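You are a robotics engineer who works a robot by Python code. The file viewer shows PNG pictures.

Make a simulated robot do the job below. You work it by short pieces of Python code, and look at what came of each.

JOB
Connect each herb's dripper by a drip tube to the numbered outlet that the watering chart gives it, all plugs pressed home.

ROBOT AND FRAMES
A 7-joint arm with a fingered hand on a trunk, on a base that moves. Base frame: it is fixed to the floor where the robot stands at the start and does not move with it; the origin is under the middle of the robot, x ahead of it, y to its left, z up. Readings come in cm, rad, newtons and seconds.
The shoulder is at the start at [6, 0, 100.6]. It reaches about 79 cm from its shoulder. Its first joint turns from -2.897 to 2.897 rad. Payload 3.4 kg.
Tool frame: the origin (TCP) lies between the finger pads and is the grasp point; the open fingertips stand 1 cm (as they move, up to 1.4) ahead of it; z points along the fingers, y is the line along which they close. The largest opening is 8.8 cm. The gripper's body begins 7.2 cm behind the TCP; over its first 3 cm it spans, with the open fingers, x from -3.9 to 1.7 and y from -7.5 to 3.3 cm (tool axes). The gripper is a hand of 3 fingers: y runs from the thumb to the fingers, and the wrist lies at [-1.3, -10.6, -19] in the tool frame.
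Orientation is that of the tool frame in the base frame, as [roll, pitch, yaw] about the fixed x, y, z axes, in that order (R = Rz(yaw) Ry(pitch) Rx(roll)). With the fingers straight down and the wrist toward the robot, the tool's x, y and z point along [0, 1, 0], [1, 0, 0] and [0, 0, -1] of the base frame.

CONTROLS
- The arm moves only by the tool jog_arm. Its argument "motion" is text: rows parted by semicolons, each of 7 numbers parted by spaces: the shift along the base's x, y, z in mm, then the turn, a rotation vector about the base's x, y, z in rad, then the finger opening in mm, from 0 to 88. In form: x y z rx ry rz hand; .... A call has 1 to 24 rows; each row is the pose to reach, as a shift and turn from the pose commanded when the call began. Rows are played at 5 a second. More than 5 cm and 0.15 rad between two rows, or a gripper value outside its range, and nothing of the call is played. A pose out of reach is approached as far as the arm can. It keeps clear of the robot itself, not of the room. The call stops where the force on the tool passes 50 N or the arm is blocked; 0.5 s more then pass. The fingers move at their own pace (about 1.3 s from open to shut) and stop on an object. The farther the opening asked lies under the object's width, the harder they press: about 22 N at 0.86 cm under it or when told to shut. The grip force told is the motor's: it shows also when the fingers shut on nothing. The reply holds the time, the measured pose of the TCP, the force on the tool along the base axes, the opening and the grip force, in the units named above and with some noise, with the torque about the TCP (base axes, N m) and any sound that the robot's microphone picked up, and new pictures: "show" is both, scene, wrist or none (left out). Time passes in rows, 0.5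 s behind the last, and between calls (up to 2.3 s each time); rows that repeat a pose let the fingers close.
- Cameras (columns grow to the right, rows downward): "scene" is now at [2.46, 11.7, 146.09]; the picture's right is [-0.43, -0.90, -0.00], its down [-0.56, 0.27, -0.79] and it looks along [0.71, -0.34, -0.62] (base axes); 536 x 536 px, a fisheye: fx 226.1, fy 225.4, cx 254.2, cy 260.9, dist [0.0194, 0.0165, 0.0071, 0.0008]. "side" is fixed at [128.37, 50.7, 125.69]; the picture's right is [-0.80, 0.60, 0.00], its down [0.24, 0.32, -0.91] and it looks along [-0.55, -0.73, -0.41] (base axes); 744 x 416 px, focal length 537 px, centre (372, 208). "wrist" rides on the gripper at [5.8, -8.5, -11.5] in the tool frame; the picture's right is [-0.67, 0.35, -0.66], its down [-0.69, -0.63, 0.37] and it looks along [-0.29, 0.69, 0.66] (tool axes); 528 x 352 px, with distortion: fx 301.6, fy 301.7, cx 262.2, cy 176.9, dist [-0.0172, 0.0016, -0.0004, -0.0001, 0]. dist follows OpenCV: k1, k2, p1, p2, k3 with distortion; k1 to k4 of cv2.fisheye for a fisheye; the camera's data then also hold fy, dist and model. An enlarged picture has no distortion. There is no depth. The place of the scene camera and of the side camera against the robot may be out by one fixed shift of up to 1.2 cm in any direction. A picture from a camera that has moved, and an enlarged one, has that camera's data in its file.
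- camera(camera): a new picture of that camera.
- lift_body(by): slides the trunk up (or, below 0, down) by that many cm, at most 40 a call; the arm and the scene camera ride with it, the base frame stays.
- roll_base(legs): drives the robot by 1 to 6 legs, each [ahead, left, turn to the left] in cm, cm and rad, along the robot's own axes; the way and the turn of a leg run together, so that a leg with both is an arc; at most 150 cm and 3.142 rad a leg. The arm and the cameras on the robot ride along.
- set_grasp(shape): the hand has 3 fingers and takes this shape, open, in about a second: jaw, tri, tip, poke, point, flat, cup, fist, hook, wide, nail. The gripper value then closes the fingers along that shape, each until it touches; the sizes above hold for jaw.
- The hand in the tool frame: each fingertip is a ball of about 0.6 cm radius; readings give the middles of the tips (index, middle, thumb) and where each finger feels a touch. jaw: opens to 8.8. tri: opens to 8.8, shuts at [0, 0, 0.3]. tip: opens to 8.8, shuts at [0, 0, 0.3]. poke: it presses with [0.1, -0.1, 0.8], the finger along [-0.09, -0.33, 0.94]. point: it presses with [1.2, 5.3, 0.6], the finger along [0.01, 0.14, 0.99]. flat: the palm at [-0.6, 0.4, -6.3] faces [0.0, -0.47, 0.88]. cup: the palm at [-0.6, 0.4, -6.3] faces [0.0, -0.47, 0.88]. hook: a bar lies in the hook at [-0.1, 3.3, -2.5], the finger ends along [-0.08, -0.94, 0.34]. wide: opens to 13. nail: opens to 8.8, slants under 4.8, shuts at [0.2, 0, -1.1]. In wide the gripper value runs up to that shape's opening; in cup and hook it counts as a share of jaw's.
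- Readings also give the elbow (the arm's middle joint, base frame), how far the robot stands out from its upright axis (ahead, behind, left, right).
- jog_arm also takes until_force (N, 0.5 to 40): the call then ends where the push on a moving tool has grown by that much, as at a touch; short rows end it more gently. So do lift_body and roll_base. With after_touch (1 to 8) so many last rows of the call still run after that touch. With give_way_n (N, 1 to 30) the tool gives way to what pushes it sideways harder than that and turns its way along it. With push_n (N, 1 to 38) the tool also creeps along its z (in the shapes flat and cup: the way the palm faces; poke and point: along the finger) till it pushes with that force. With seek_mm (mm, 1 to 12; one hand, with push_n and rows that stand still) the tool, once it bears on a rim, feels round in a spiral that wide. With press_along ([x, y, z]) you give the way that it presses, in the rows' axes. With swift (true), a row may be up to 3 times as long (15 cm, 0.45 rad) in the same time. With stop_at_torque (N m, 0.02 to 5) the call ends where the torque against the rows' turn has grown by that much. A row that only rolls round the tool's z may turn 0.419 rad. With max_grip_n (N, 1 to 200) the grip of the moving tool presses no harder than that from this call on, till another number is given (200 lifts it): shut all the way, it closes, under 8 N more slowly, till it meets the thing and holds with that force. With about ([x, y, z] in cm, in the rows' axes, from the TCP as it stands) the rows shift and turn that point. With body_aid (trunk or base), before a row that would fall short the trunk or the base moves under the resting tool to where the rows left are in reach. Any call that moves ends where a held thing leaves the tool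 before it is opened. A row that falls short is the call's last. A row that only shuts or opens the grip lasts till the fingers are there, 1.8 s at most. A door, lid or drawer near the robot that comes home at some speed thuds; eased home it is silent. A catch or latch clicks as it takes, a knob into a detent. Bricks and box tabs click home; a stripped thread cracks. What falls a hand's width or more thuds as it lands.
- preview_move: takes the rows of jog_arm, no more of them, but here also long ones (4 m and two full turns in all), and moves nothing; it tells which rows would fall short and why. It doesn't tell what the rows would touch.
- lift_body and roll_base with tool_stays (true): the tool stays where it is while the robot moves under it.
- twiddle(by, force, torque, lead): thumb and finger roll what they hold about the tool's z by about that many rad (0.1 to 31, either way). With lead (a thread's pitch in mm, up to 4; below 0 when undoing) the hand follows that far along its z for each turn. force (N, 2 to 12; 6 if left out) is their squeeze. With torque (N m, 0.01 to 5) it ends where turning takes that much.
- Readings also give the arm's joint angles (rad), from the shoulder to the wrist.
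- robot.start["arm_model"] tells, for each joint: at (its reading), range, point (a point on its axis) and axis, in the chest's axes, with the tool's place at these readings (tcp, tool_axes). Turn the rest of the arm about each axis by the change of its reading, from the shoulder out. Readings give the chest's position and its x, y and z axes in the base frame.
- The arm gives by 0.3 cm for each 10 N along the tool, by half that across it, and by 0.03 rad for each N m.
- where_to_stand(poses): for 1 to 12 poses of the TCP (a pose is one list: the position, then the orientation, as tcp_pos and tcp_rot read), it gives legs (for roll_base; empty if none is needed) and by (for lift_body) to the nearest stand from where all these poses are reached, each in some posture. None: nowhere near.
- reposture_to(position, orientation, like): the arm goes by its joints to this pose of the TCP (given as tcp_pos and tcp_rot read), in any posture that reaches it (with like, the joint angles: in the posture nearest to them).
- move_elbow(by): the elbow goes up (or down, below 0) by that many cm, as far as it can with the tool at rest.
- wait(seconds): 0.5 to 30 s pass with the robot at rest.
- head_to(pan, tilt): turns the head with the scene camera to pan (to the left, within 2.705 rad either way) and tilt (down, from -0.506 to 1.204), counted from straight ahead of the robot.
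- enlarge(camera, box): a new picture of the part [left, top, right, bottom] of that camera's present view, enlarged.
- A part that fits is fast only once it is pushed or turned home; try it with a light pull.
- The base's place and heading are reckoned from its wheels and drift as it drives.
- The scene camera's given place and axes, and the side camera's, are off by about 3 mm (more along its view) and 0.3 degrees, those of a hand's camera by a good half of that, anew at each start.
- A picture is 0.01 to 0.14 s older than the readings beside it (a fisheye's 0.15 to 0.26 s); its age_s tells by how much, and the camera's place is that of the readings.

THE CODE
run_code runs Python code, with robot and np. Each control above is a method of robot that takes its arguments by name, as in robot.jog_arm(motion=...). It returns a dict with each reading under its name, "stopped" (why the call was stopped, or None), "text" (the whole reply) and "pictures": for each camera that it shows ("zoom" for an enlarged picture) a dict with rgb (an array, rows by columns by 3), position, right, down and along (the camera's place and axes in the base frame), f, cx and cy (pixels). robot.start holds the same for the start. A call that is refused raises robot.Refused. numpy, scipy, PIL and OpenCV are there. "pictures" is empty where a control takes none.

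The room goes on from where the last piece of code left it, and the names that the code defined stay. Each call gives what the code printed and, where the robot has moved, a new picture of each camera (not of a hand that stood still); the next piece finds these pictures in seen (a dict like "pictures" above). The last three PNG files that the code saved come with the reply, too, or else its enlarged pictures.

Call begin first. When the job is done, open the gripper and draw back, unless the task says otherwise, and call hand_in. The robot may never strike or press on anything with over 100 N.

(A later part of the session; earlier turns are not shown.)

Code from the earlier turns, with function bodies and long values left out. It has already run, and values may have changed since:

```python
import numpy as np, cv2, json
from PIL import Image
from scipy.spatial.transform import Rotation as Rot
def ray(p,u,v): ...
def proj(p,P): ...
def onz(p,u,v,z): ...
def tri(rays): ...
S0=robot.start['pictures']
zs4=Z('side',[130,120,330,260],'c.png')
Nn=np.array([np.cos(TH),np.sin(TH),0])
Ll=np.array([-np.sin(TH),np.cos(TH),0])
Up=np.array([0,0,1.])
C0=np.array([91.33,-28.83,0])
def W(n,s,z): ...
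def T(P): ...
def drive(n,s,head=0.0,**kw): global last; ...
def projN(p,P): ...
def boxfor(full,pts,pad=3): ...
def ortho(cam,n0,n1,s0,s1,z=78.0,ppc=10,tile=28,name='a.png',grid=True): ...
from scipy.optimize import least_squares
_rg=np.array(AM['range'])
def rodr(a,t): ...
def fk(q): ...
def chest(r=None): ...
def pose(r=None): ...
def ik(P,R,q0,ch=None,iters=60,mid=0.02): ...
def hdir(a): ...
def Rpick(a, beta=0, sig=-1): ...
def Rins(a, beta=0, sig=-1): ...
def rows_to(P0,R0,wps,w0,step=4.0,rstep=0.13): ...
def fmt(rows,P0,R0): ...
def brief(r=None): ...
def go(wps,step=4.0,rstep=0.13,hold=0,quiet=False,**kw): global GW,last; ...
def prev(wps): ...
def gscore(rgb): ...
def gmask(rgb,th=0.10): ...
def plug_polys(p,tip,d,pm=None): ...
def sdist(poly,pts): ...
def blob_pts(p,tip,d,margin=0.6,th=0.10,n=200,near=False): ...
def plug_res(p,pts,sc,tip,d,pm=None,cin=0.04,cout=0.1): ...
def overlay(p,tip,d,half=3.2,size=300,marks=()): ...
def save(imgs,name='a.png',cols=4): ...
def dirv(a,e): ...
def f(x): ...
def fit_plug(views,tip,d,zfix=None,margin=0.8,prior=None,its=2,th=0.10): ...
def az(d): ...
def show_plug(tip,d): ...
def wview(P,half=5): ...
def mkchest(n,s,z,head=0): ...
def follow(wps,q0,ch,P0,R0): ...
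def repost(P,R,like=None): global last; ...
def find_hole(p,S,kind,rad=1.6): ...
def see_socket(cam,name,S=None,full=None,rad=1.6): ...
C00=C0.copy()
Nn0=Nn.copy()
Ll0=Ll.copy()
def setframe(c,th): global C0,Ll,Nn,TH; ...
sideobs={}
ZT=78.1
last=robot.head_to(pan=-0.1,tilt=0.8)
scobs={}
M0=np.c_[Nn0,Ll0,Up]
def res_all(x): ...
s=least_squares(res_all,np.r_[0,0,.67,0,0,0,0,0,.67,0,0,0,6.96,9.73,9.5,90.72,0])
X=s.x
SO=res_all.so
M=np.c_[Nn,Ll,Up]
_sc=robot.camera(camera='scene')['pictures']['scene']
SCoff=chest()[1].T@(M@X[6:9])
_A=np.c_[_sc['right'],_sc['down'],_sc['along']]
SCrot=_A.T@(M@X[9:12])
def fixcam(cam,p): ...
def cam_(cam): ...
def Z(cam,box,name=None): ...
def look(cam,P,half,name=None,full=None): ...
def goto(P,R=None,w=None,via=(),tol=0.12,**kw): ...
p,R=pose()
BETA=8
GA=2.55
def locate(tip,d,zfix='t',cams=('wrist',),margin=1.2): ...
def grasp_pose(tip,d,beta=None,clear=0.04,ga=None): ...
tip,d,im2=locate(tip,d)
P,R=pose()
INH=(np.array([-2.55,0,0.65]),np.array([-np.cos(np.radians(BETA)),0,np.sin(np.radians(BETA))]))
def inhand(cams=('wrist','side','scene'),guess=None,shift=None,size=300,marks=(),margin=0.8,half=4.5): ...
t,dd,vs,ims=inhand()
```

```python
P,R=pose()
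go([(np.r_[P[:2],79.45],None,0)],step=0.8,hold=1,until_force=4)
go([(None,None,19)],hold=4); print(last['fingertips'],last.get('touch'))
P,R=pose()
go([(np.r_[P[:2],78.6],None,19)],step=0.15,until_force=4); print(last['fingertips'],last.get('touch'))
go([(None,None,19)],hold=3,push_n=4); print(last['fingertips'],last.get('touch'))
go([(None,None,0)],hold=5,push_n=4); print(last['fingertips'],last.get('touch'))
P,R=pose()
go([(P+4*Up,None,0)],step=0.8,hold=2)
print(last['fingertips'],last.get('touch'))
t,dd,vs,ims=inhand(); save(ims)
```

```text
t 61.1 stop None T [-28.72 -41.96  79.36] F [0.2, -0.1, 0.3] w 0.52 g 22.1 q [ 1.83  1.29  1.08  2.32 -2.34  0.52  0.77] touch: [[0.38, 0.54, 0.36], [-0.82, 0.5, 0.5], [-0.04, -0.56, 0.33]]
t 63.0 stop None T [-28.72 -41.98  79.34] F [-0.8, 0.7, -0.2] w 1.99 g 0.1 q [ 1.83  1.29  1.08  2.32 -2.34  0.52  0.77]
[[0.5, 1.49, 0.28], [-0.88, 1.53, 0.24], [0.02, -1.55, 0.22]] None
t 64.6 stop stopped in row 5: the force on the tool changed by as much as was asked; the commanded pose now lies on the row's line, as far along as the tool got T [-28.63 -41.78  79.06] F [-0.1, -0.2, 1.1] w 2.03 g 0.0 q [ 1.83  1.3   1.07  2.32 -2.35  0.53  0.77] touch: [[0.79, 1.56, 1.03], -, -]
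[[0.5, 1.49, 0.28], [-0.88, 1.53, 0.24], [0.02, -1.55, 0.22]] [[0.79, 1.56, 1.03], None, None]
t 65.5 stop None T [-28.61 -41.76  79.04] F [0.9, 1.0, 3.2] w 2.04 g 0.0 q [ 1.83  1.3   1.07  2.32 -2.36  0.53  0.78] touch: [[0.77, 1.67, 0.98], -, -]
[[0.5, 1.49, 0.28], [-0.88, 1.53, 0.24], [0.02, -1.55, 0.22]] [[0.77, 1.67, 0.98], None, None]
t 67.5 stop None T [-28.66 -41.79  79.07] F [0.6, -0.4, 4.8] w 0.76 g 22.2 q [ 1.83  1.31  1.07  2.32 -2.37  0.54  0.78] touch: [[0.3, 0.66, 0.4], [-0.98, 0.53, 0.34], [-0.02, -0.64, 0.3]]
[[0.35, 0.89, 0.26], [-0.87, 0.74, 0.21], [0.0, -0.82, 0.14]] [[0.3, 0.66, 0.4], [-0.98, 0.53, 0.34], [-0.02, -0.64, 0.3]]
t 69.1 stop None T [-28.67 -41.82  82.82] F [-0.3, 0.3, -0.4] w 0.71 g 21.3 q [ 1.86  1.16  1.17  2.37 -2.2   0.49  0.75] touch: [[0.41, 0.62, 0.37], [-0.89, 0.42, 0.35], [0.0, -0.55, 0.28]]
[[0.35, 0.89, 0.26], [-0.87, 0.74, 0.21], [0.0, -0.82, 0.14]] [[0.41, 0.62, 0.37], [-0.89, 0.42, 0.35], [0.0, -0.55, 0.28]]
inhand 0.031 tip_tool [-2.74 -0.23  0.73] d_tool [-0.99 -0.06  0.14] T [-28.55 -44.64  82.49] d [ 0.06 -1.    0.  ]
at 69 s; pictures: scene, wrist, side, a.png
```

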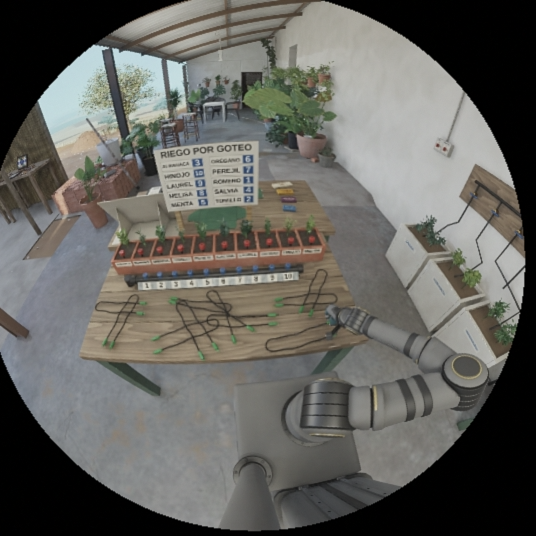

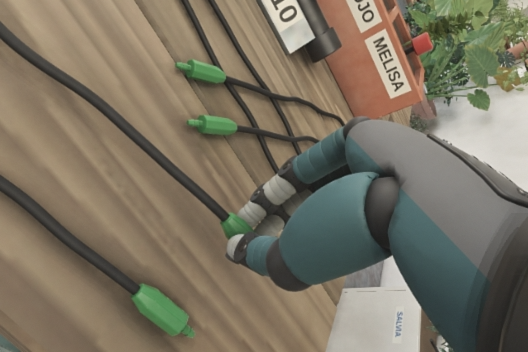

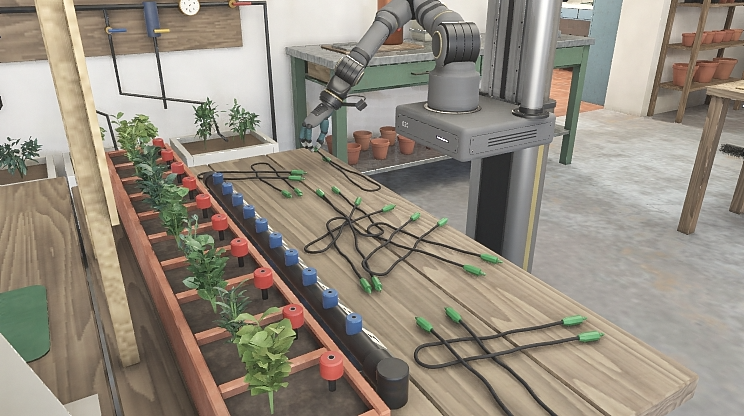

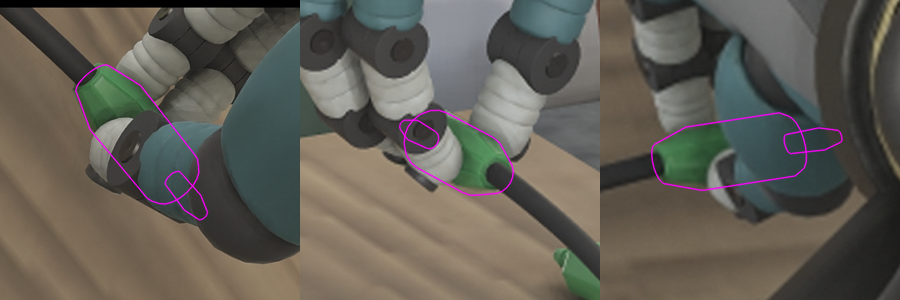

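```python
INH=(np.array([-2.7,-0.1,0.73]),np.array([-0.99,-0.02,0.14]))
P,R=pose()
def sim(wps):
    P0,R0=pose(); q=np.array(last['joint angles'])
    for P,R,w in wps:
        q,e,m,pts=follow([(P,R)],q,None,P0,R0); P0,R0=P,R
        print('  sim',q,'err %.1f marg %.2f'%(e,m),'elbow',T(pts[3]),'wrist',T(pts[5]))
wps=[(W(-24,-36,93),R,0),(W(-14,-26,95),Rins(0,BETA),0),(W(-0.7,-17.4,89),Rins(0,BETA),0),(W(-0.7,-17.4,86),Rins(0,BETA),0)]
print(prev(wps)); sim(wps)
print(Rot.from_matrix(Rins(0,BETA)@R.T).as_rotvec())
```

```text
would fall short: row 3, 4, 5, 6 (row 3: joint 4, 5 at its end (1 is at the shoulder); short by 2.9 cm and 0.436 rad; another posture of the arm reaches the last pose; with body_aid the robot looks for a place from which the rows are in reach)
fingertips at the last pose, as now bent (base frame): [[89.2, -48.4, 86.4], [89.0, -48.3, 85.2], [89.3, -46.6, 86.1]]
  sim [ 1.76  0.88  1.51  2.37 -1.7   0.56  0.74] err 0.0 marg 0.16 elbow [-61.01 -45.54 125.77] wrist [-34.71 -35.81 111.96]
  sim [ 1.01  1.64  1.16  2.34 -2.85  1.93  2.99] err 22.7 marg 0.01 elbow [-44.15 -45.28 106.  ] wrist [-35.69 -16.39  97.6 ]
  sim [ 0.44  1.79  1.23  1.52 -2.85  1.68  2.99] err 22.3 marg 0.01 elbow [-36.5  -32.81 102.49] wrist [-21.78  -7.65  91.21]
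  sim [ 0.42  1.83  1.19  1.47 -2.85  1.65  2.99] err 21.8 marg 0.01 elbow [-36.71 -32.29 101.26] wrist [-22.11  -7.81  88.44]
[ 1.17 -1.29 -1.3 ]
at 69 s; pictures: scene, wrist, side
```

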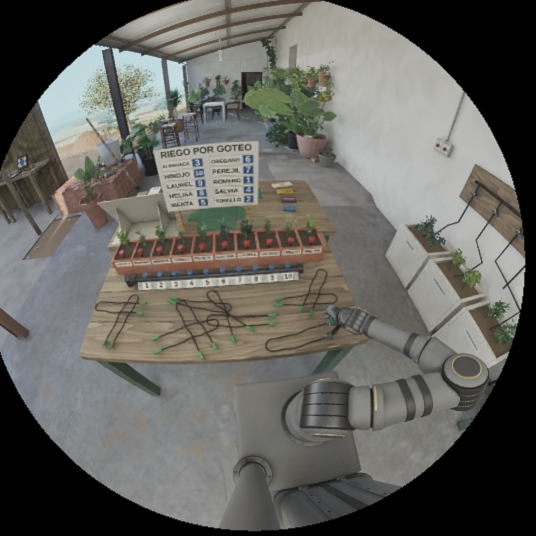

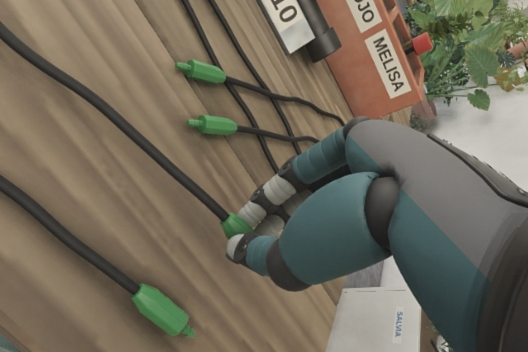

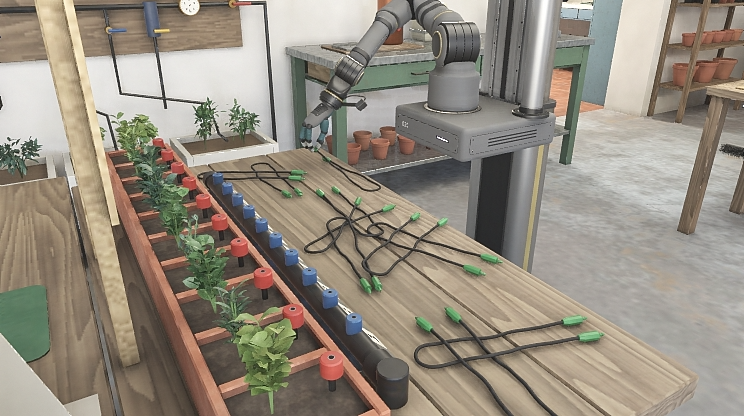

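```python
HP=np.array([[0,0,1.0],[-3.9,0,-7.2],[-3.9,-7.5,-10],[-3.9,3.3,-8],[5.8,-8.5,-11.5],[8.5,-9.5,-13],[-1.3,-10.6,-19]])
HR=np.array([0,0,0,0,2.5,2.5,5.0])
def fkw(q,ch=None):
    cp,cR=ch or chest(); p,R,pts,axs=fk(q); return cp+cR@p,cR@R,cp+pts@cR.T,axs@cR.T
def lim_cost(q):
    m=np.minimum(q-_rg[:,0],_rg[:,1]-q); return np.maximum(0,0.5-m)*3
def best_q(P,R,qref,ch=None,wt=(0.3,0.15,0.3,0.05,0.15,0.1,0.1),seed=None):
    wt=np.array(wt)
    def f(q):
        p,r,pts,_=fkw(q,ch)
        return np.r_[(p-P)*5,Rot.from_matrix(r@R.T).as_rotvec()*100,(q-qref)*wt,lim_cost(q),max(0,103-pts[3][2])*0.1]
    s=least_squares(f,np.clip(qref if seed is None else seed,_rg[:,0]+.02,_rg[:,1]-.02),bounds=(_rg[:,0]+.01,_rg[:,1]-.01),max_nfev=80)
    return s.x,float(np.linalg.norm(s.fun[:6])/5),float(s.cost)
QINS=np.array([0.75,1.0,0.8,1.7,0.4,-1.1,0.9])
def jpath(q0,q1,via=None,k=None):
    P0=fkw(q0)[0];P1=fkw(q1)[0]; k=k or max(1,int(np.ceil(np.abs(q1-q0).max()/0.7))); out=[]
    for i in range(1,k+1):
        u=i/k; q=q0+(q1-q0)*u
        Pd=P0+(P1-P0)*u if via is None else (1-u)**2*P0+2*u*(1-u)*via+u*u*P1
        if i<k:
            ql=q.copy()
            q=least_squares(lambda q:np.r_[(fkw(q)[0]-Pd),(q-ql)*np.array([1,1,1,1,2,2,2]),lim_cost(q)*0.5],np.clip(q,_rg[:,0]+.03,_rg[:,1]-.03),bounds=(_rg[:,0]+.02,_rg[:,1]-.02)).x
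        out.append(q)
    return out
def check(q0,qs,verbose=True):
    low=999; qp=q0
    for q in qs:
        lo=999
        for u in np.linspace(0,1,6)[1:]:
            p,R,pts,_=fkw(qp+(q-qp)*u); lo=min(lo,((p+HP@R.T)[:,2]-HR).min(),pts[3][2]-7)
        if verbose: print('  ',q,'tcp',T(p),'low %.1f'%lo,'plugdir',T(C0+R@INH[1]),'wr',T(pts[5]),'el',T(pts[3]))
        low=min(low,lo); qp=q
    return low
def run_q(qs):
    global last
    for q in qs:
        p,R,_,_=fkw(q)
        last=robot.reposture_to(position=[float(x) for x in p],orientation=[float(x) for x in Rot.from_matrix(R).as_euler('xyz')],like=[float(x) for x in q])
        if last['stopped'] or np.abs(np.array(last['joint angles'])-q).max()>0.5: print('deviation',q); break
    brief()
go([(W(-24,-37,93),R,0)],hold=1)
q0=np.array(last['joint angles'])
q1,e,c=best_q(W(-10,-22,96),Rins(0,BETA),QINS); print(q1,e,c)
qs=jpath(q0,q1); check(q0,qs)
```

```text
t 70.9 stop None T [-23.98 -37.08  93.12] F [0.1, -0.7, 0.8] w 0.7 g 21.9 q [ 1.78  0.9   1.52  2.35 -1.66  0.56  0.66] touch: [[0.42, 0.63, 0.37], [-0.99, 0.48, 0.41], [0.01, -0.53, 0.32]]
[ 0.02  0.85  0.45  2.02  0.92 -1.53  1.03] 0.0005642102922500385 0.03590219228263879
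   [ 1.66  0.72  1.27  2.27 -1.01  0.09  0.75] tcp [-20.42 -33.34  93.92] low 91.5 plugdir [-0.24 -0.78 -0.58] wr [-33.67 -39.62 110.02] el [-58.87 -43.25 128.15]
   [ 1.26  0.52  0.92  2.38 -0.4  -0.45  0.84] tcp [-16.91 -29.56  94.6 ] low 92.9 plugdir [-0.37 -0.4  -0.84] wr [-34.6  -34.69 106.22] el [-53.5  -38.17 130.87]
   [ 0.63  0.58  0.65  2.4   0.3  -1.04  0.94] tcp [-13.43 -25.78  95.29] low 94.5 plugdir [-0.26 -0.05 -0.96] wr [-34.1  -24.32 102.01] el [-46.05 -33.16 129.51]
   [ 0.02  0.85  0.45  2.02  0.92 -1.53  1.03] tcp [-10. -22.  96.] low 92.4 plugdir [ 0.    0.02 -1.  ] wr [-28.98 -11.41  97.4 ] el [-39.1  -23.99 124.16]
at 71 s; pictures: scene, wrist, side
```

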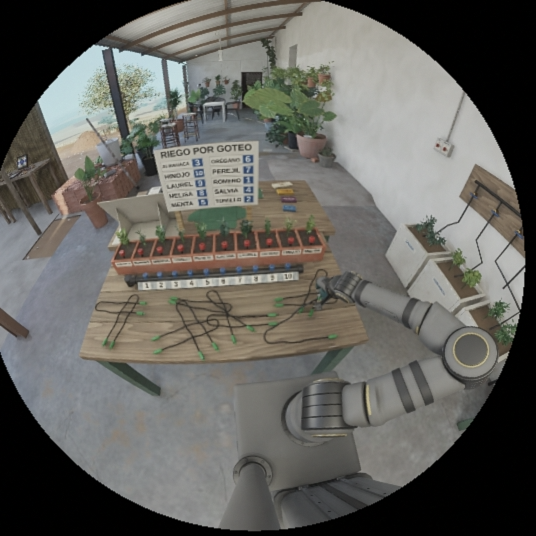

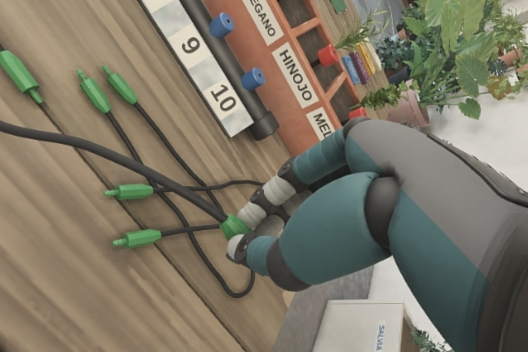

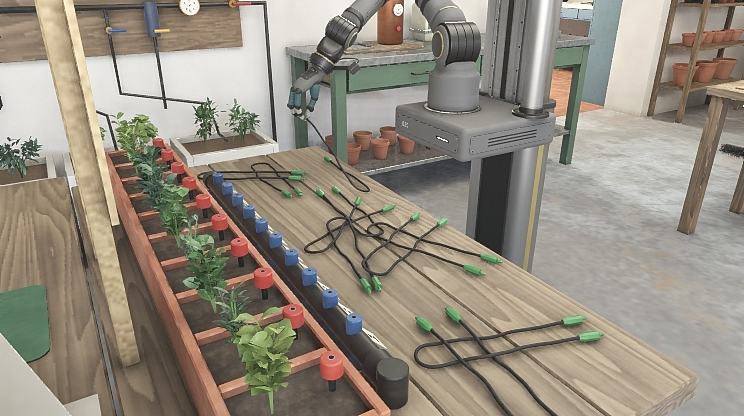

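```python
run_q(qs)
S=W(*SO['O8'])
R=Rins(0,BETA); P=S+2.5*Up-R@INH[0]
goto(P,R,0,via=[(P+3*Up-2*Nn,R,0)],step=2.5)
t,dd,vs,ims=inhand(marks=[S],half=5); save(ims)
b=look('side',P,22,'b.png'); c=look('scene',P-8*Nn,25,'c.png')
```

```text
deviation [ 1.26  0.52  0.92  2.38 -0.4  -0.45  0.84]
t 74.4 stop the held thing left the tool; the commanded pose is now the measured one T [-16.8  -29.58  94.59] F [-1.2, -0.4, 0.5] w 0.0 g 12.5 q [ 1.26  0.53  0.93  2.38 -0.38 -0.45  0.82]
t 78.5 stop None T [ -0.35 -17.46  89.84] F [0.0, 0.9, -0.4] w 0.0 g 22.1 q [ 0.12  1.41  0.76  1.38  0.56 -1.57  0.66]
inhand 0.000 tip_tool [-2.7  -0.1   0.73] d_tool [-0.99 -0.02  0.14] T [ -0.   -17.36  87.06] d [ 0.    0.02 -1.  ]
at 80 s; pictures: scene, wrist, side, a.png, b.png, c.png
```

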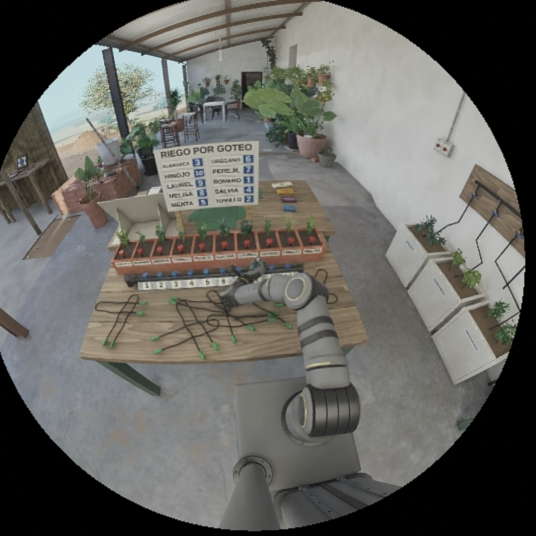

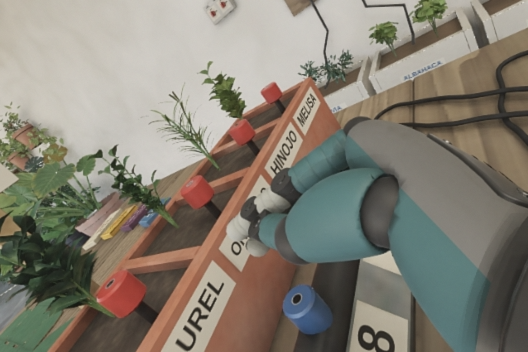

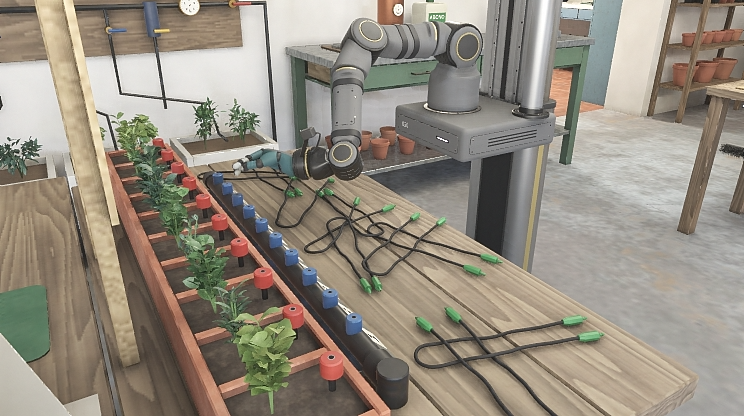

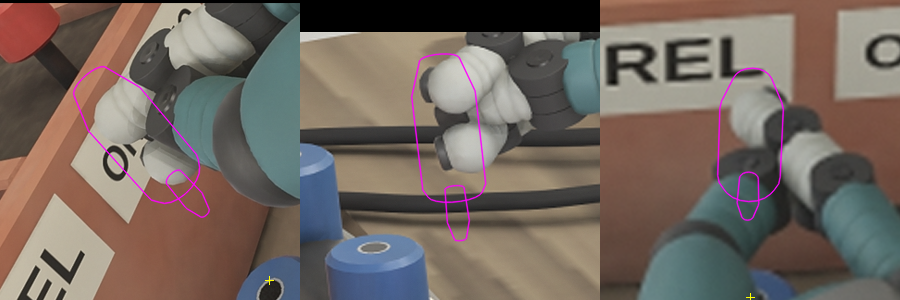

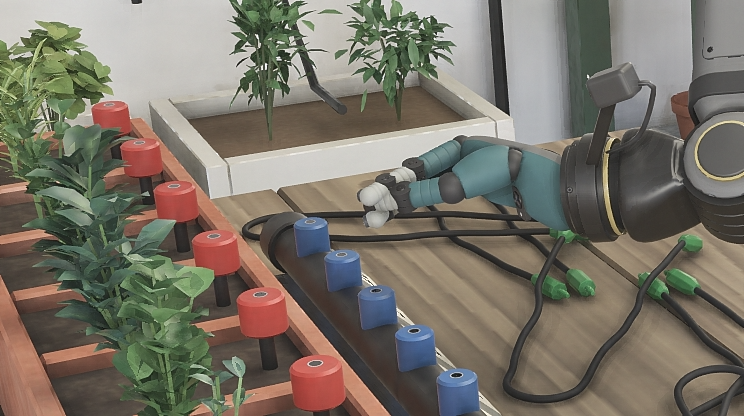

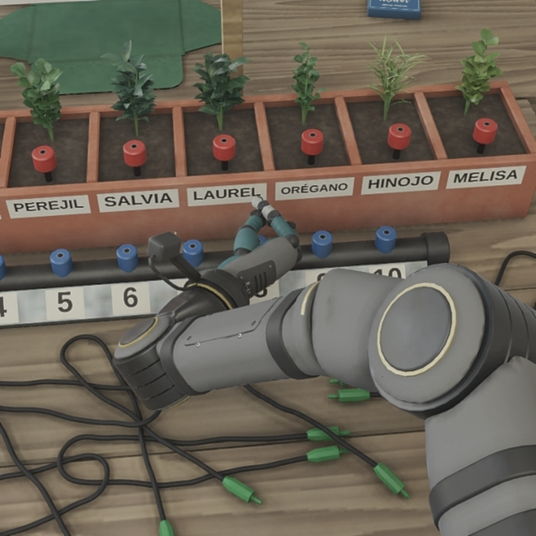

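```python
go([(W(-8,-17,98),None,30)],hold=1)
goto(W(-15,-10,97),Rpick(-150,0),30,via=[(W(-12,-14,98),Rins(20,45),30)])
last=robot.set_grasp(shape='nail'); GW=88; print(last['fingertips'],last['width'])
ims=[]
for w in (48,30,22,13,6,0):
    go([(None,None,w)],hold=5,quiet=True); print(w,last['width'],last['fingertips'])
    if w in(30,13,0):
        ims.append(cv2.resize(look('side',pose()[0]+1.5*Up,9)['rgb'][:,140:-140],(400,358)))
        ims.append(cv2.resize(look('wrist',pose()[0],5)['rgb'][:,70:-70],(400,358)))
save(ims[0::2]+ims[1::2],cols=3)
go([(None,None,24)],hold=3)
```

```text
t 83.4 stop None T [ -8.08 -17.13  97.93] F [-0.5, 0.0, -0.2] w 2.9 g 0.0 q [ 0.29  1.12  0.92  1.87  0.68 -1.78  0.68]
t 87.1 stop None T [-14.99 -10.06  96.95] F [0.4, 0.6, -0.3] w 2.9 g 0.0 q [ 0.23  0.99  1.2   1.51  1.66 -1.67 -0.96]
[[0.05, 4.92, 0.23], [-0.8, -0.25, -3.58], [-0.01, -4.94, 0.03]] 8.33
48 4.77 [[0.04, 2.99, -1.0], [-0.82, -0.38, -3.99], [0.03, -3.06, -1.07]]
30 2.99 [[0.06, 2.15, -1.13], [-0.8, -0.29, -3.89], [0.11, -2.14, -1.11]]
22 2.29 [[0.19, 1.7, -1.15], [-0.85, -0.28, -3.97], [0.08, -1.75, -1.18]]
13 1.28 [[0.19, 1.23, -1.02], [-0.64, -0.43, -3.93], [0.23, -1.33, -1.06]]
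6 0.54 [[0.12, 0.96, -0.97], [-0.71, -0.33, -4.01], [0.22, -1.0, -1.11]]
0 0.0 [[0.32, 0.44, -1.0], [-0.73, -0.22, -4.91], [0.16, -0.3, -1.16]]
t 102.2 stop None T [-14.95 -10.07  96.93] F [0.3, -0.1, -0.1] w 2.42 g 0.1 q [ 0.23  0.99  1.2   1.51  1.66 -1.66 -0.97]
at 102 s; pictures: scene, wrist, side, a.png
```

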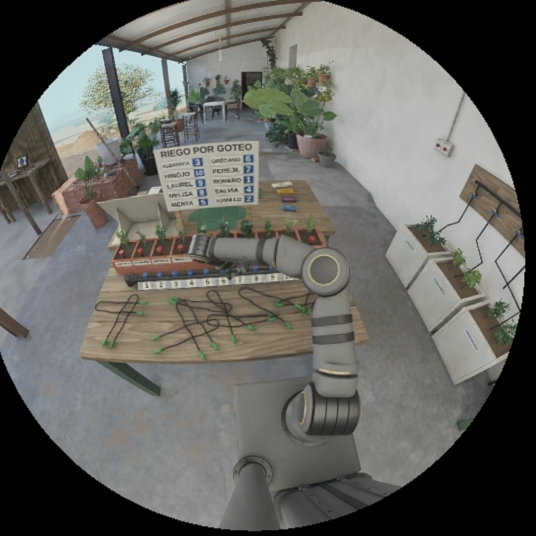

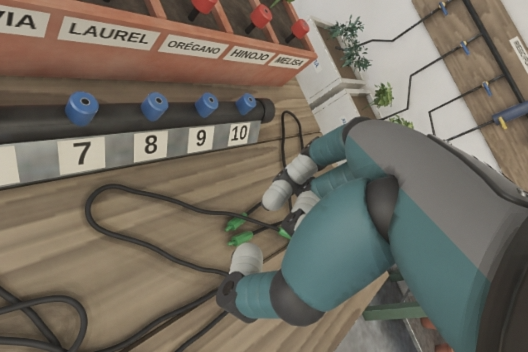

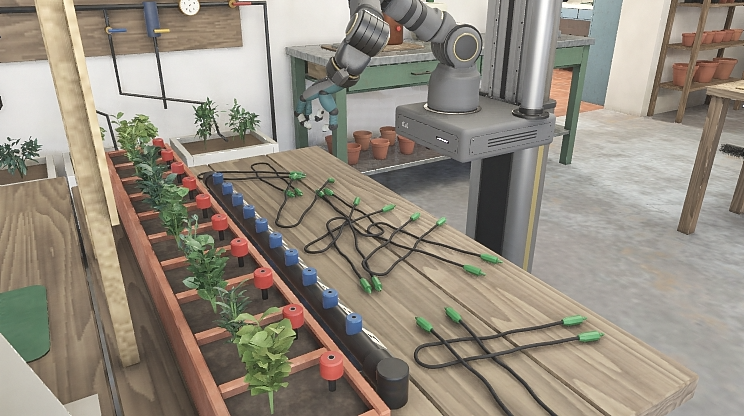

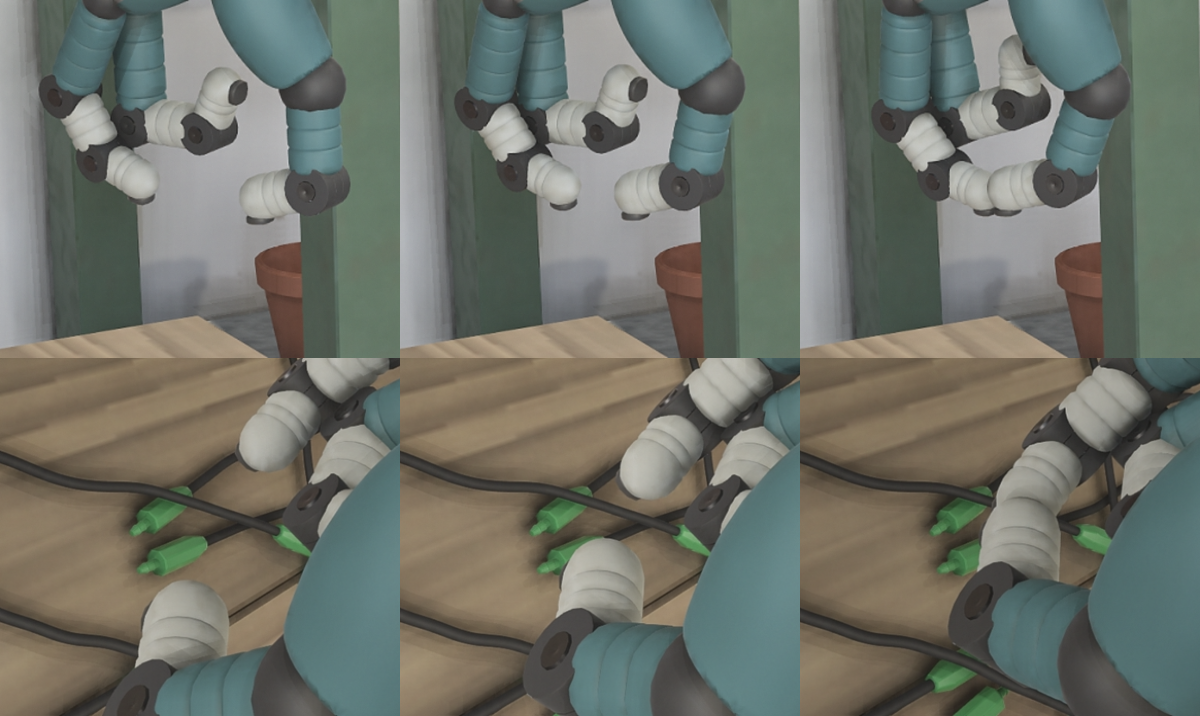

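```python
def safe():
    if last['stopped']: raise RuntimeError('stopped: '+last['stopped'])
QPARK=np.array([1.7,0.75,1.1,2.0,0.6,-0.6,-1.2])
def moveq(P,R,qref,via=None,minlow=86,verbose=False,wt=None,k=None):
    q0=np.array(last['joint angles']); q1,e,c=best_q(P,R,np.array(qref),**({} if wt is None else dict(wt=wt)))
    if e>0.2: raise RuntimeError('no ik %s %s'%(q1,e))
    qs=jpath(q0,q1,via,k); low=check(q0,qs,verbose)
    if low<minlow: check(q0,qs); raise RuntimeError('too low %.1f'%low)
    run_q(qs); safe()
def find_plugs(n0=-38,n1=0,s0=-58,s1=58,name='a.png',ppc=11):
    o=ortho('scene',n0,n1+12,s0,s1,z=ZT+0.66,ppc=ppc,name=None); img=o.copy(); N1=n1+12
    m=gmask(o).astype(np.uint8); k,lab,st,ce=cv2.connectedComponentsWithStats(m); out=[]
    for i in range(1,k):
        if st[i,4]<1.2*ppc*ppc or N1-ce[i][1]/ppc>n1: continue
        yy,xx=np.nonzero(lab==i); q=np.c_[N1-(yy+.5)/ppc,s1-(xx+.5)/ppc]; c=q.mean(0); u=np.linalg.svd(q-c,full_matrices=False)[2][0]
        t=(q-c)@u
        if np.mean(t**3)<0: u=-u; t=-t
        tip=c+u*2.35; a=np.degrees(np.arctan2(u[1],u[0])); out.append((W(tip[0],tip[1],ZT+0.66),hdir(a)))
        x,y=int((s1-tip[1])*ppc),int((N1-tip[0])*ppc)
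        cv2.circle(img,(x,y),2,(255,0,255),-1); cv2.putText(img,str(len(out)-1),(x+4,y+12),0,0.5,(255,255,255),1,cv2.LINE_AA)
        print('%d:(%.1f,%.1f,%.0f,A%.1f)'%(len(out)-1,tip[0],tip[1],a,st[i,4]/ppc**2),end=' ')
    print()
    for s in range(int(np.ceil(s0/10))*10,int(s1)+1,10):
        x=int((s1-s)*ppc); cv2.line(img,(x,0),(x,8),(255,255,0),1); cv2.putText(img,str(s),(x-10,20),0,0.4,(255,255,0),1)
    for n in range(int(np.ceil(n0/10))*10,int(N1)+1,10):
        y=int((N1-n)*ppc); cv2.line(img,(0,y),(8,y),(255,255,0),1); cv2.putText(img,str(n),(10,y+4),0,0.4,(255,255,0),1)
    Image.fromarray(img).save(name); return out
def park(ds=-30,verbose=False):
    s=T(last['robot x, y, heading'])[1]
    moveq(W(-32,s+ds,101),Rpick(-160,30),QPARK,verbose=verbose)
park(verbose=True)
PL=find_plugs(s0=-58,s1=30)
```

```text
[ 0.92  0.67  1.29  2.01  1.72 -1.58 -1.41] tcp [-23.41 -32.49  98.97] low 96.8 plugdir [-0.8  -0.53  0.27] wr [-25.12 -18.98 115.97] el [-47.65 -36.31 128.96]
   [ 1.54  0.64  1.29  1.94  1.67 -1.44 -1.82] tcp [-32.   -55.04 101.  ] low 98.4 plugdir [-0.88 -0.3   0.37] wr [-27.73 -42.22 118.08] el [-56.81 -41.12 129.5 ]
t 105.7 stop None T [-31.92 -55.06 101.14] F [-0.2, 0.3, -0.7] w 2.42 g 0.0 q [ 1.51  0.59  1.24  1.93  1.71 -1.4  -1.83]
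0:(-9.0,20.2,76,A5.2) 1:(-10.6,20.6,72,A5.2) 2:(-14.5,-22.8,95,A4.1) 3:(-16.3,-22.8,89,A5.2) 4:(-17.0,-32.1,38,A10.2) 5:(-22.7,-34.8,142,A4.9) 6:(-21.1,-23.4,-105,A2.8) 7:(-21.2,-25.3,-114,A1.4) 8:(-22.2,-23.9,-84,A4.9) 9:(-26.8,-15.1,-130,A4.7) 10:(-27.6,-28.4,-147,A4.9) 11:(-28.9,25.4,113,A5.0) 12:(-31.8,-7.1,-168,A4.4) 13:(-33.9,-1.2,-150,A4.6) 14:(-34.2,23.8,113,A4.8) 15:(-37.1,3.6,-151,A4.5)
at 106 s; pictures: scene, wrist, side, a.png
```

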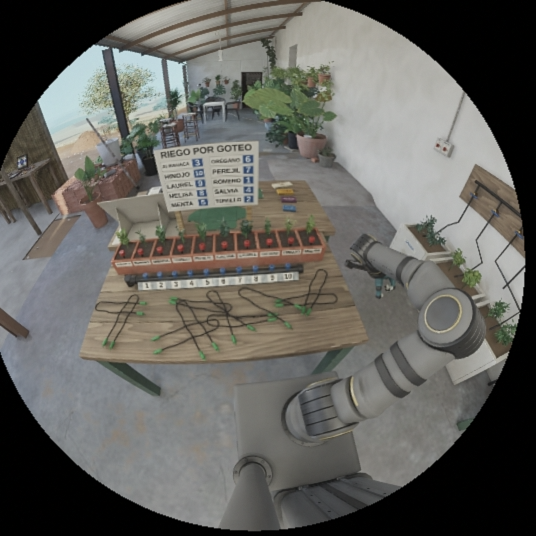

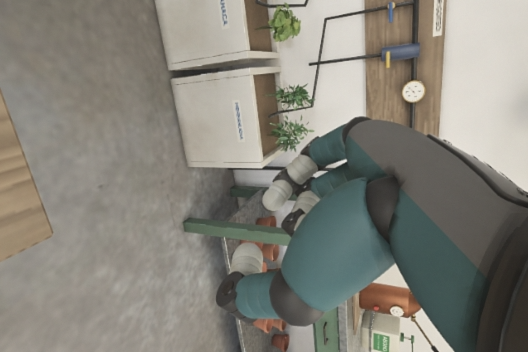

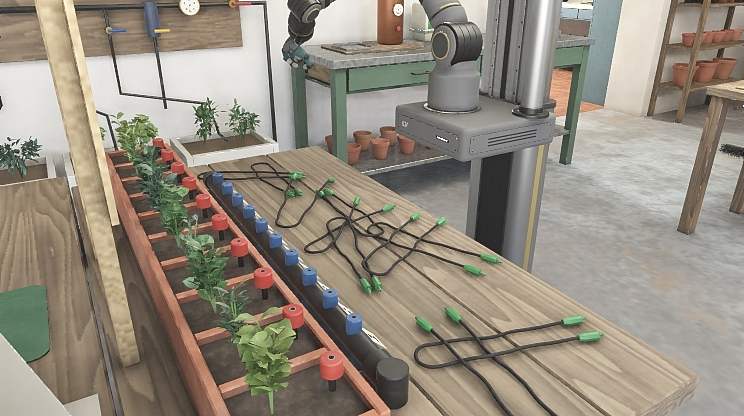

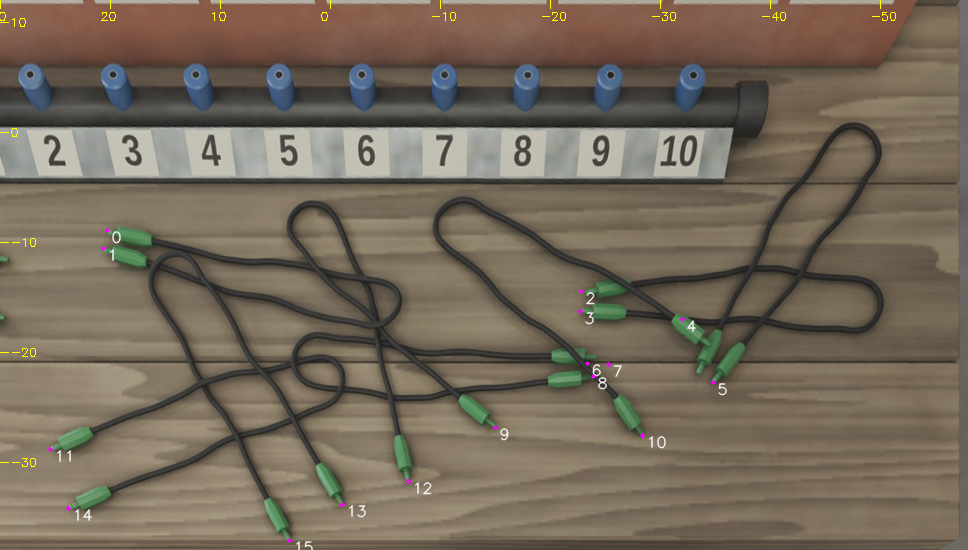

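```python
GA=2.55
def pick_q(P,R,qcur=None):
    # pick posture: try several seeds, prefer one near the plug-in posture
    best=None
    for seed in ([0.8,1.0,0.8,1.8,1.2,-1.2,-1.0],[0.8,1.0,0.8,1.8,0,0.4,0],[0.3,1.0,0.5,1.6,0.5,-1.8,-2.0],[1.6,1.2,1.1,2.2,0.8,-0.5,-2.2],[0,1.0,0,1.6,-0.8,-1.5,-2.5],[0,1.0,0,1.6,-0.8,-1.5,2.5]):
        q,e,c=best_q(P,R,QINS,seed=np.array(seed,float),wt=(0.25,0.1,0.25,0.05,0.1,0.05,0.05))
        if e<0.2 and (best is None or c<best[1]): best=(q,c)
    return best
def ngrasp(tip,d,beta=None,ga=None,h=0.0):
    R=Rpick(az(d),BETA if beta is None else beta); P=tip-(ga or GA)*d-R@np.array([0.2,0,-1.1]); P[2]+=0.1+h
    return P,R
tip,d=PL[10]
P,R=ngrasp(tip,d); q,c=pick_q(P,R); print(q,c)
moveq(P+12*Up,R,q,verbose=True)
goto(P+5*Up-1.5*R[:,0],R,26); safe()
tip,d,ims=locate(tip,d)
P,R=ngrasp(tip,d)
goto(P+1.8*Up,R,26); safe()
tip,d,im2=locate(tip,d,margin=0.5)
P,R=ngrasp(tip,d)
go([(P+0.5*Up,R,26),(P-0.5*Up,R,26)],step=0.3,until_force=3); print(last['fingertips'])
save(ims+im2); b=look('side',P+1.5*Up,6,'b.png')
```

```text
[ 0.68  1.15  0.91  2.14  1.24 -1.37 -0.7 ] 0.03493278820368049
   [ 1.14  0.53  1.16  2.17  1.76 -1.34 -1.39] tcp [-28.82 -41.18  95.47] low 94.6 plugdir [-0.87 -0.4   0.28] wr [-27.95 -28.07 112.84] el [-51.79 -36.78 131.09]
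   [ 0.75  0.6   1.06  2.25  1.71 -1.18 -0.94] tcp [-25.76 -27.18  89.8 ] low 88.8 plugdir [-0.85 -0.53 -0.  ] wr [-30.36 -17.55 108.78] el [-46.79 -33.75 129.86]
t 108.5 stop None T [-25.8  -27.08  89.79] F [0.0, 0.4, -0.2] w 2.44 g 0.1 q [ 0.76  0.62  1.08  2.24  1.7  -1.2  -0.94]
t 110.4 stop None T [-26.97 -27.95  83.07] F [-0.9, -0.8, -1.1] w 2.58 g 0.1 q [ 0.64  0.79  0.88  2.26  1.49 -1.17 -0.74]
fit 0.020 tip [-27.86 -28.44  78.76] az -148.0 el 0.0
t 112.5 stop None T [-26.05 -27.45  79.46] F [-0.2, 0.4, 0.4] w 2.59 g 0.0 q [ 0.55  0.93  0.79  2.17  1.41 -1.2  -0.68]
fit 0.025 tip [-27.65 -28.1   78.76] az -153.1 el 0.0
t 115.1 stop stopped in row 9: the force on the tool changed by as much as was asked; the commanded pose now lies on the row's line, as far along as the tool got T [-25.74 -27.02  77.63] F [0.7, 1.0, 2.3] w 2.64 g 0.1 q [ 0.5   1.01  0.76  2.09  1.43 -1.23 -0.62] touch: [[0.36, 1.58, -0.48], -, -]
[[0.11, 1.92, -1.03], [-0.68, -0.26, -4.0], [0.14, -1.95, -1.05]]
at 115 s; pictures: scene, wrist, side, a.png, b.png
```

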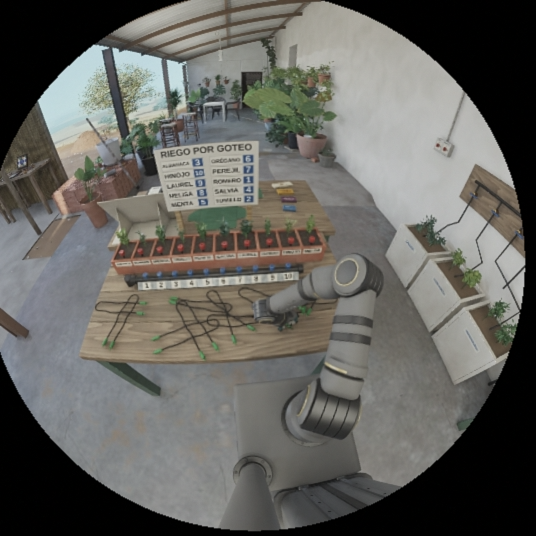

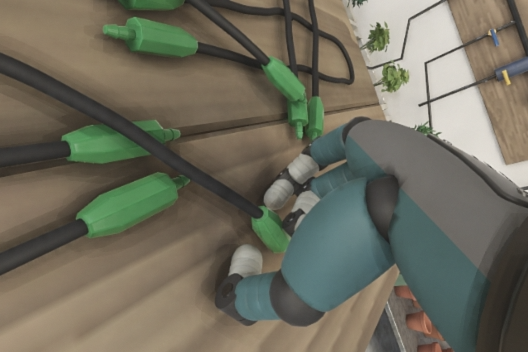

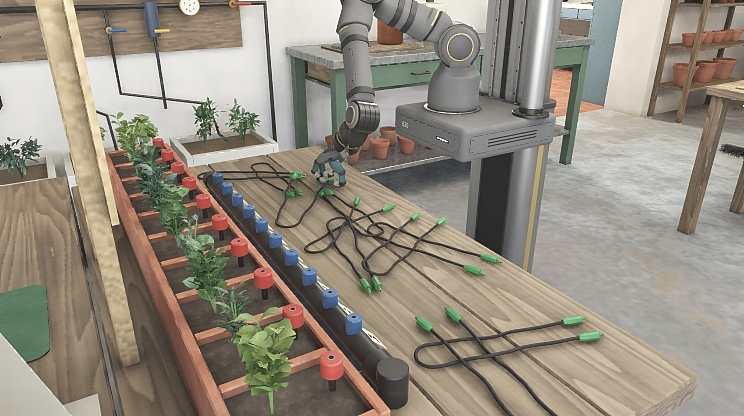

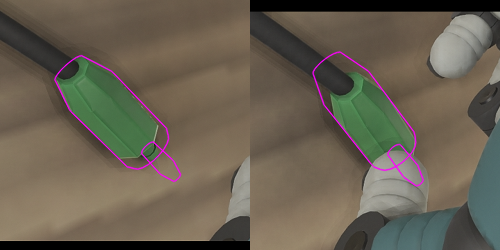

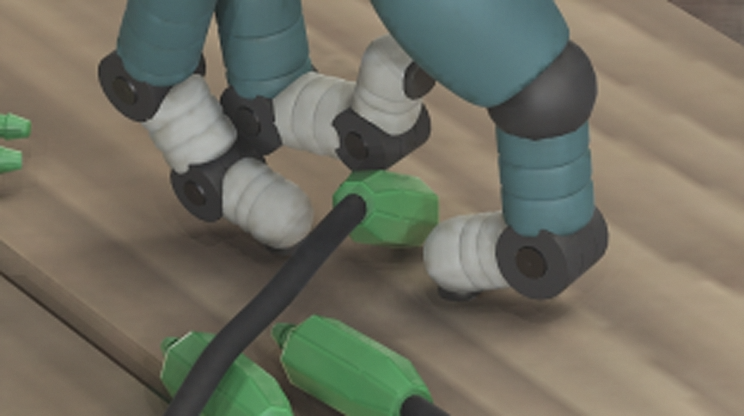

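```python
P,R=pose(); c=tip-2*d
vs=[look('wrist',c,4.5),look('side',c,4.5)]
go([(P+5*Up,R,26)],hold=1,quiet=True); vs.append(look('wrist',c,4.5))
goto(P+4*Up+5*R[:,1]-4*R[:,0],R,26); vs.append(look('wrist',c,4.5)); vs.append(look('side',c,4.5))
t,dd,e=fit_plug(vs,tip,dirv(az(d),-15),margin=1.0); print(e); show_plug(t,dd)
save([overlay(v,t,dd,size=240) for v in vs],cols=5)
```

```text
t 118.5 stop None T [-27.14 -33.22  82.11] F [-1.2, 0.2, 0.1] w 2.64 g 0.0 q [ 0.74  0.78  0.81  2.25  1.44 -1.11 -0.73]
0.02313722541112103
tip [-27.29 -28.3   78.4 ] az -134.5 el -23.3
at 118 s; pictures: scene, wrist, side, a.png
```

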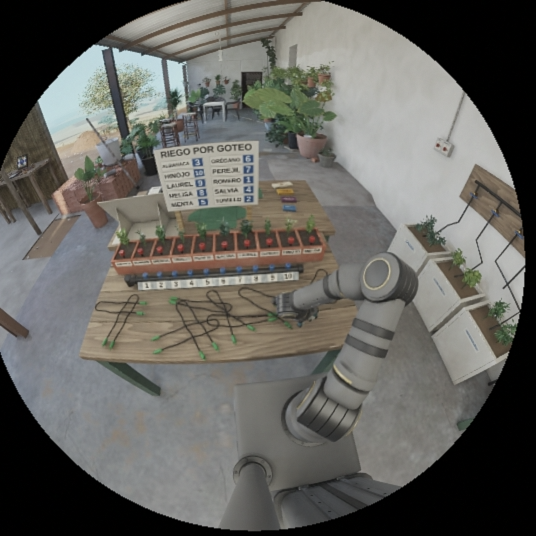

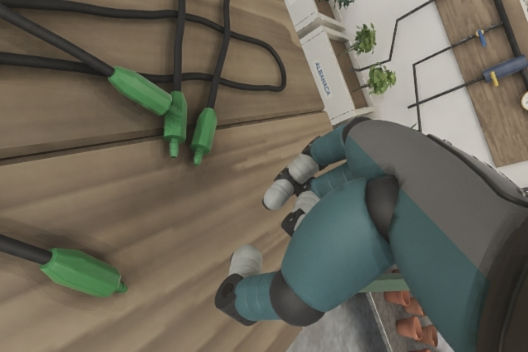

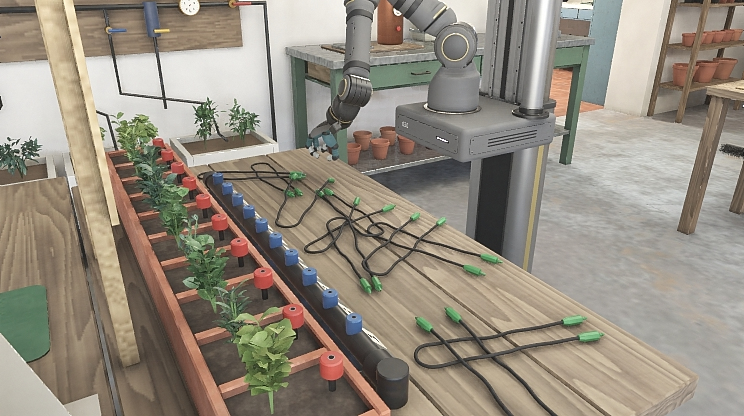

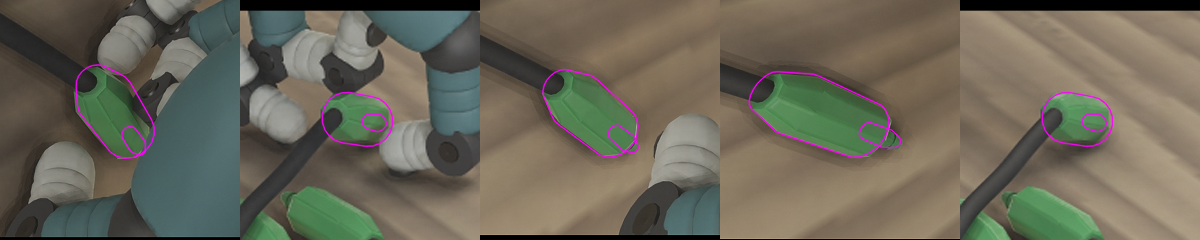

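```python
def el(d): return float(np.degrees(np.arcsin(d[2])))
def ngrasp(tip,d,beta=None,ga=None):
    R=Rpick(az(d),(BETA if beta is None else beta)+el(d)); P=tip-(ga or GA)*d-R@np.array([0.2,0,-1.15])
    return P,R
tip,d=t,dd
P,R=ngrasp(tip,d)
goto(P+3*Up,R,26); safe()
goto(P,R,26,step=0.8); safe()
im=[look('side',P+1.5*Up,5)['rgb']]
go([(None,None,0)],hold=8,max_grip_n=7); print(last['fingertips'],last.get('touch'))
go([(P+3*Up,None,0)],step=0.8,hold=1); print(last['fingertips'],last.get('touch'))
INH=(np.array([0.2,0,-1.15])+2.55*np.array([-.99,0,.14]),np.array([-.99,0,.14]))
t,dd,vs,ims=inhand()
for i in range(3):
    last=robot.wait(seconds=4); print(last['width'],last['grip_force'],last['fingertips'],last.get('touch'))
t,dd,vs,im2=inhand(); save(ims+im2,cols=3)
```

```text
t 121.0 stop None T [-25.58 -26.58  81.19] F [-0.5, -0.6, 0.0] w 2.64 g 0.1 q [ 0.85  0.81  0.82  2.48  0.73 -0.93 -0.29]
t 123.5 stop None T [-25.6  -26.51  78.13] F [1.0, 0.1, 0.5] w 2.64 g 0.0 q [ 0.8   0.96  0.74  2.43  0.62 -1.   -0.26]
t 126.5 stop None T [-25.62 -26.49  78.11] F [-0.3, -0.5, -0.2] w 0.72 g 7.0 q [ 0.8   0.96  0.74  2.43  0.62 -1.   -0.26] touch: [[0.28, 0.4, -1.12], -, [0.22, -0.77, -1.12]]
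[[0.4, 0.64, -1.11], [-0.67, -0.18, -4.89], [0.18, -1.29, -1.18]] [[0.28, 0.4, -1.12], None, [0.22, -0.77, -1.12]]
t 127.9 stop None T [-25.4  -26.37  81.2 ] F [-0.5, 0.7, -0.3] w 0.68 g 7.2 q [ 0.84  0.82  0.81  2.48  0.73 -0.94 -0.28] touch: [[0.39, 0.3, -1.01], -, [0.14, -0.81, -1.05]]
[[0.4, 0.64, -1.11], [-0.67, -0.18, -4.89], [0.18, -1.29, -1.18]] [[0.39, 0.3, -1.01], None, [0.14, -0.81, -1.05]]
inhand 0.028 tip_tool [-2.56 -0.19 -1.76] d_tool [-0.98  0.03 -0.17] T [-27.6  -28.33  82.23] d [-0.68 -0.73 -0.09]
0.59 6.7 [[0.29, 0.79, -0.97], [-0.67, -0.18, -4.89], [0.34, -1.18, -1.14]] [[0.31, 0.4, -1.0], None, [0.26, -0.81, -1.14]]
0.63 6.7 [[0.33, 0.68, -0.98], [-0.67, -0.18, -4.89], [0.16, -1.31, -1.03]] [[0.33, 0.35, -1.07], None, [0.21, -0.78, -1.11]]
0.63 6.7 [[0.33, 0.68, -0.98], [-0.67, -0.18, -4.89], [0.16, -1.31, -1.03]] [[0.25, 0.47, -1.1], None, [0.13, -0.78, -1.11]]
inhand 0.028 tip_tool [-2.34 -0.4  -1.76] d_tool [-0.99 -0.01 -0.15] T [-27.59 -28.04  82.31] d [-0.71 -0.7  -0.11]
at 141 s; pictures: scene, wrist, side, a.png
```

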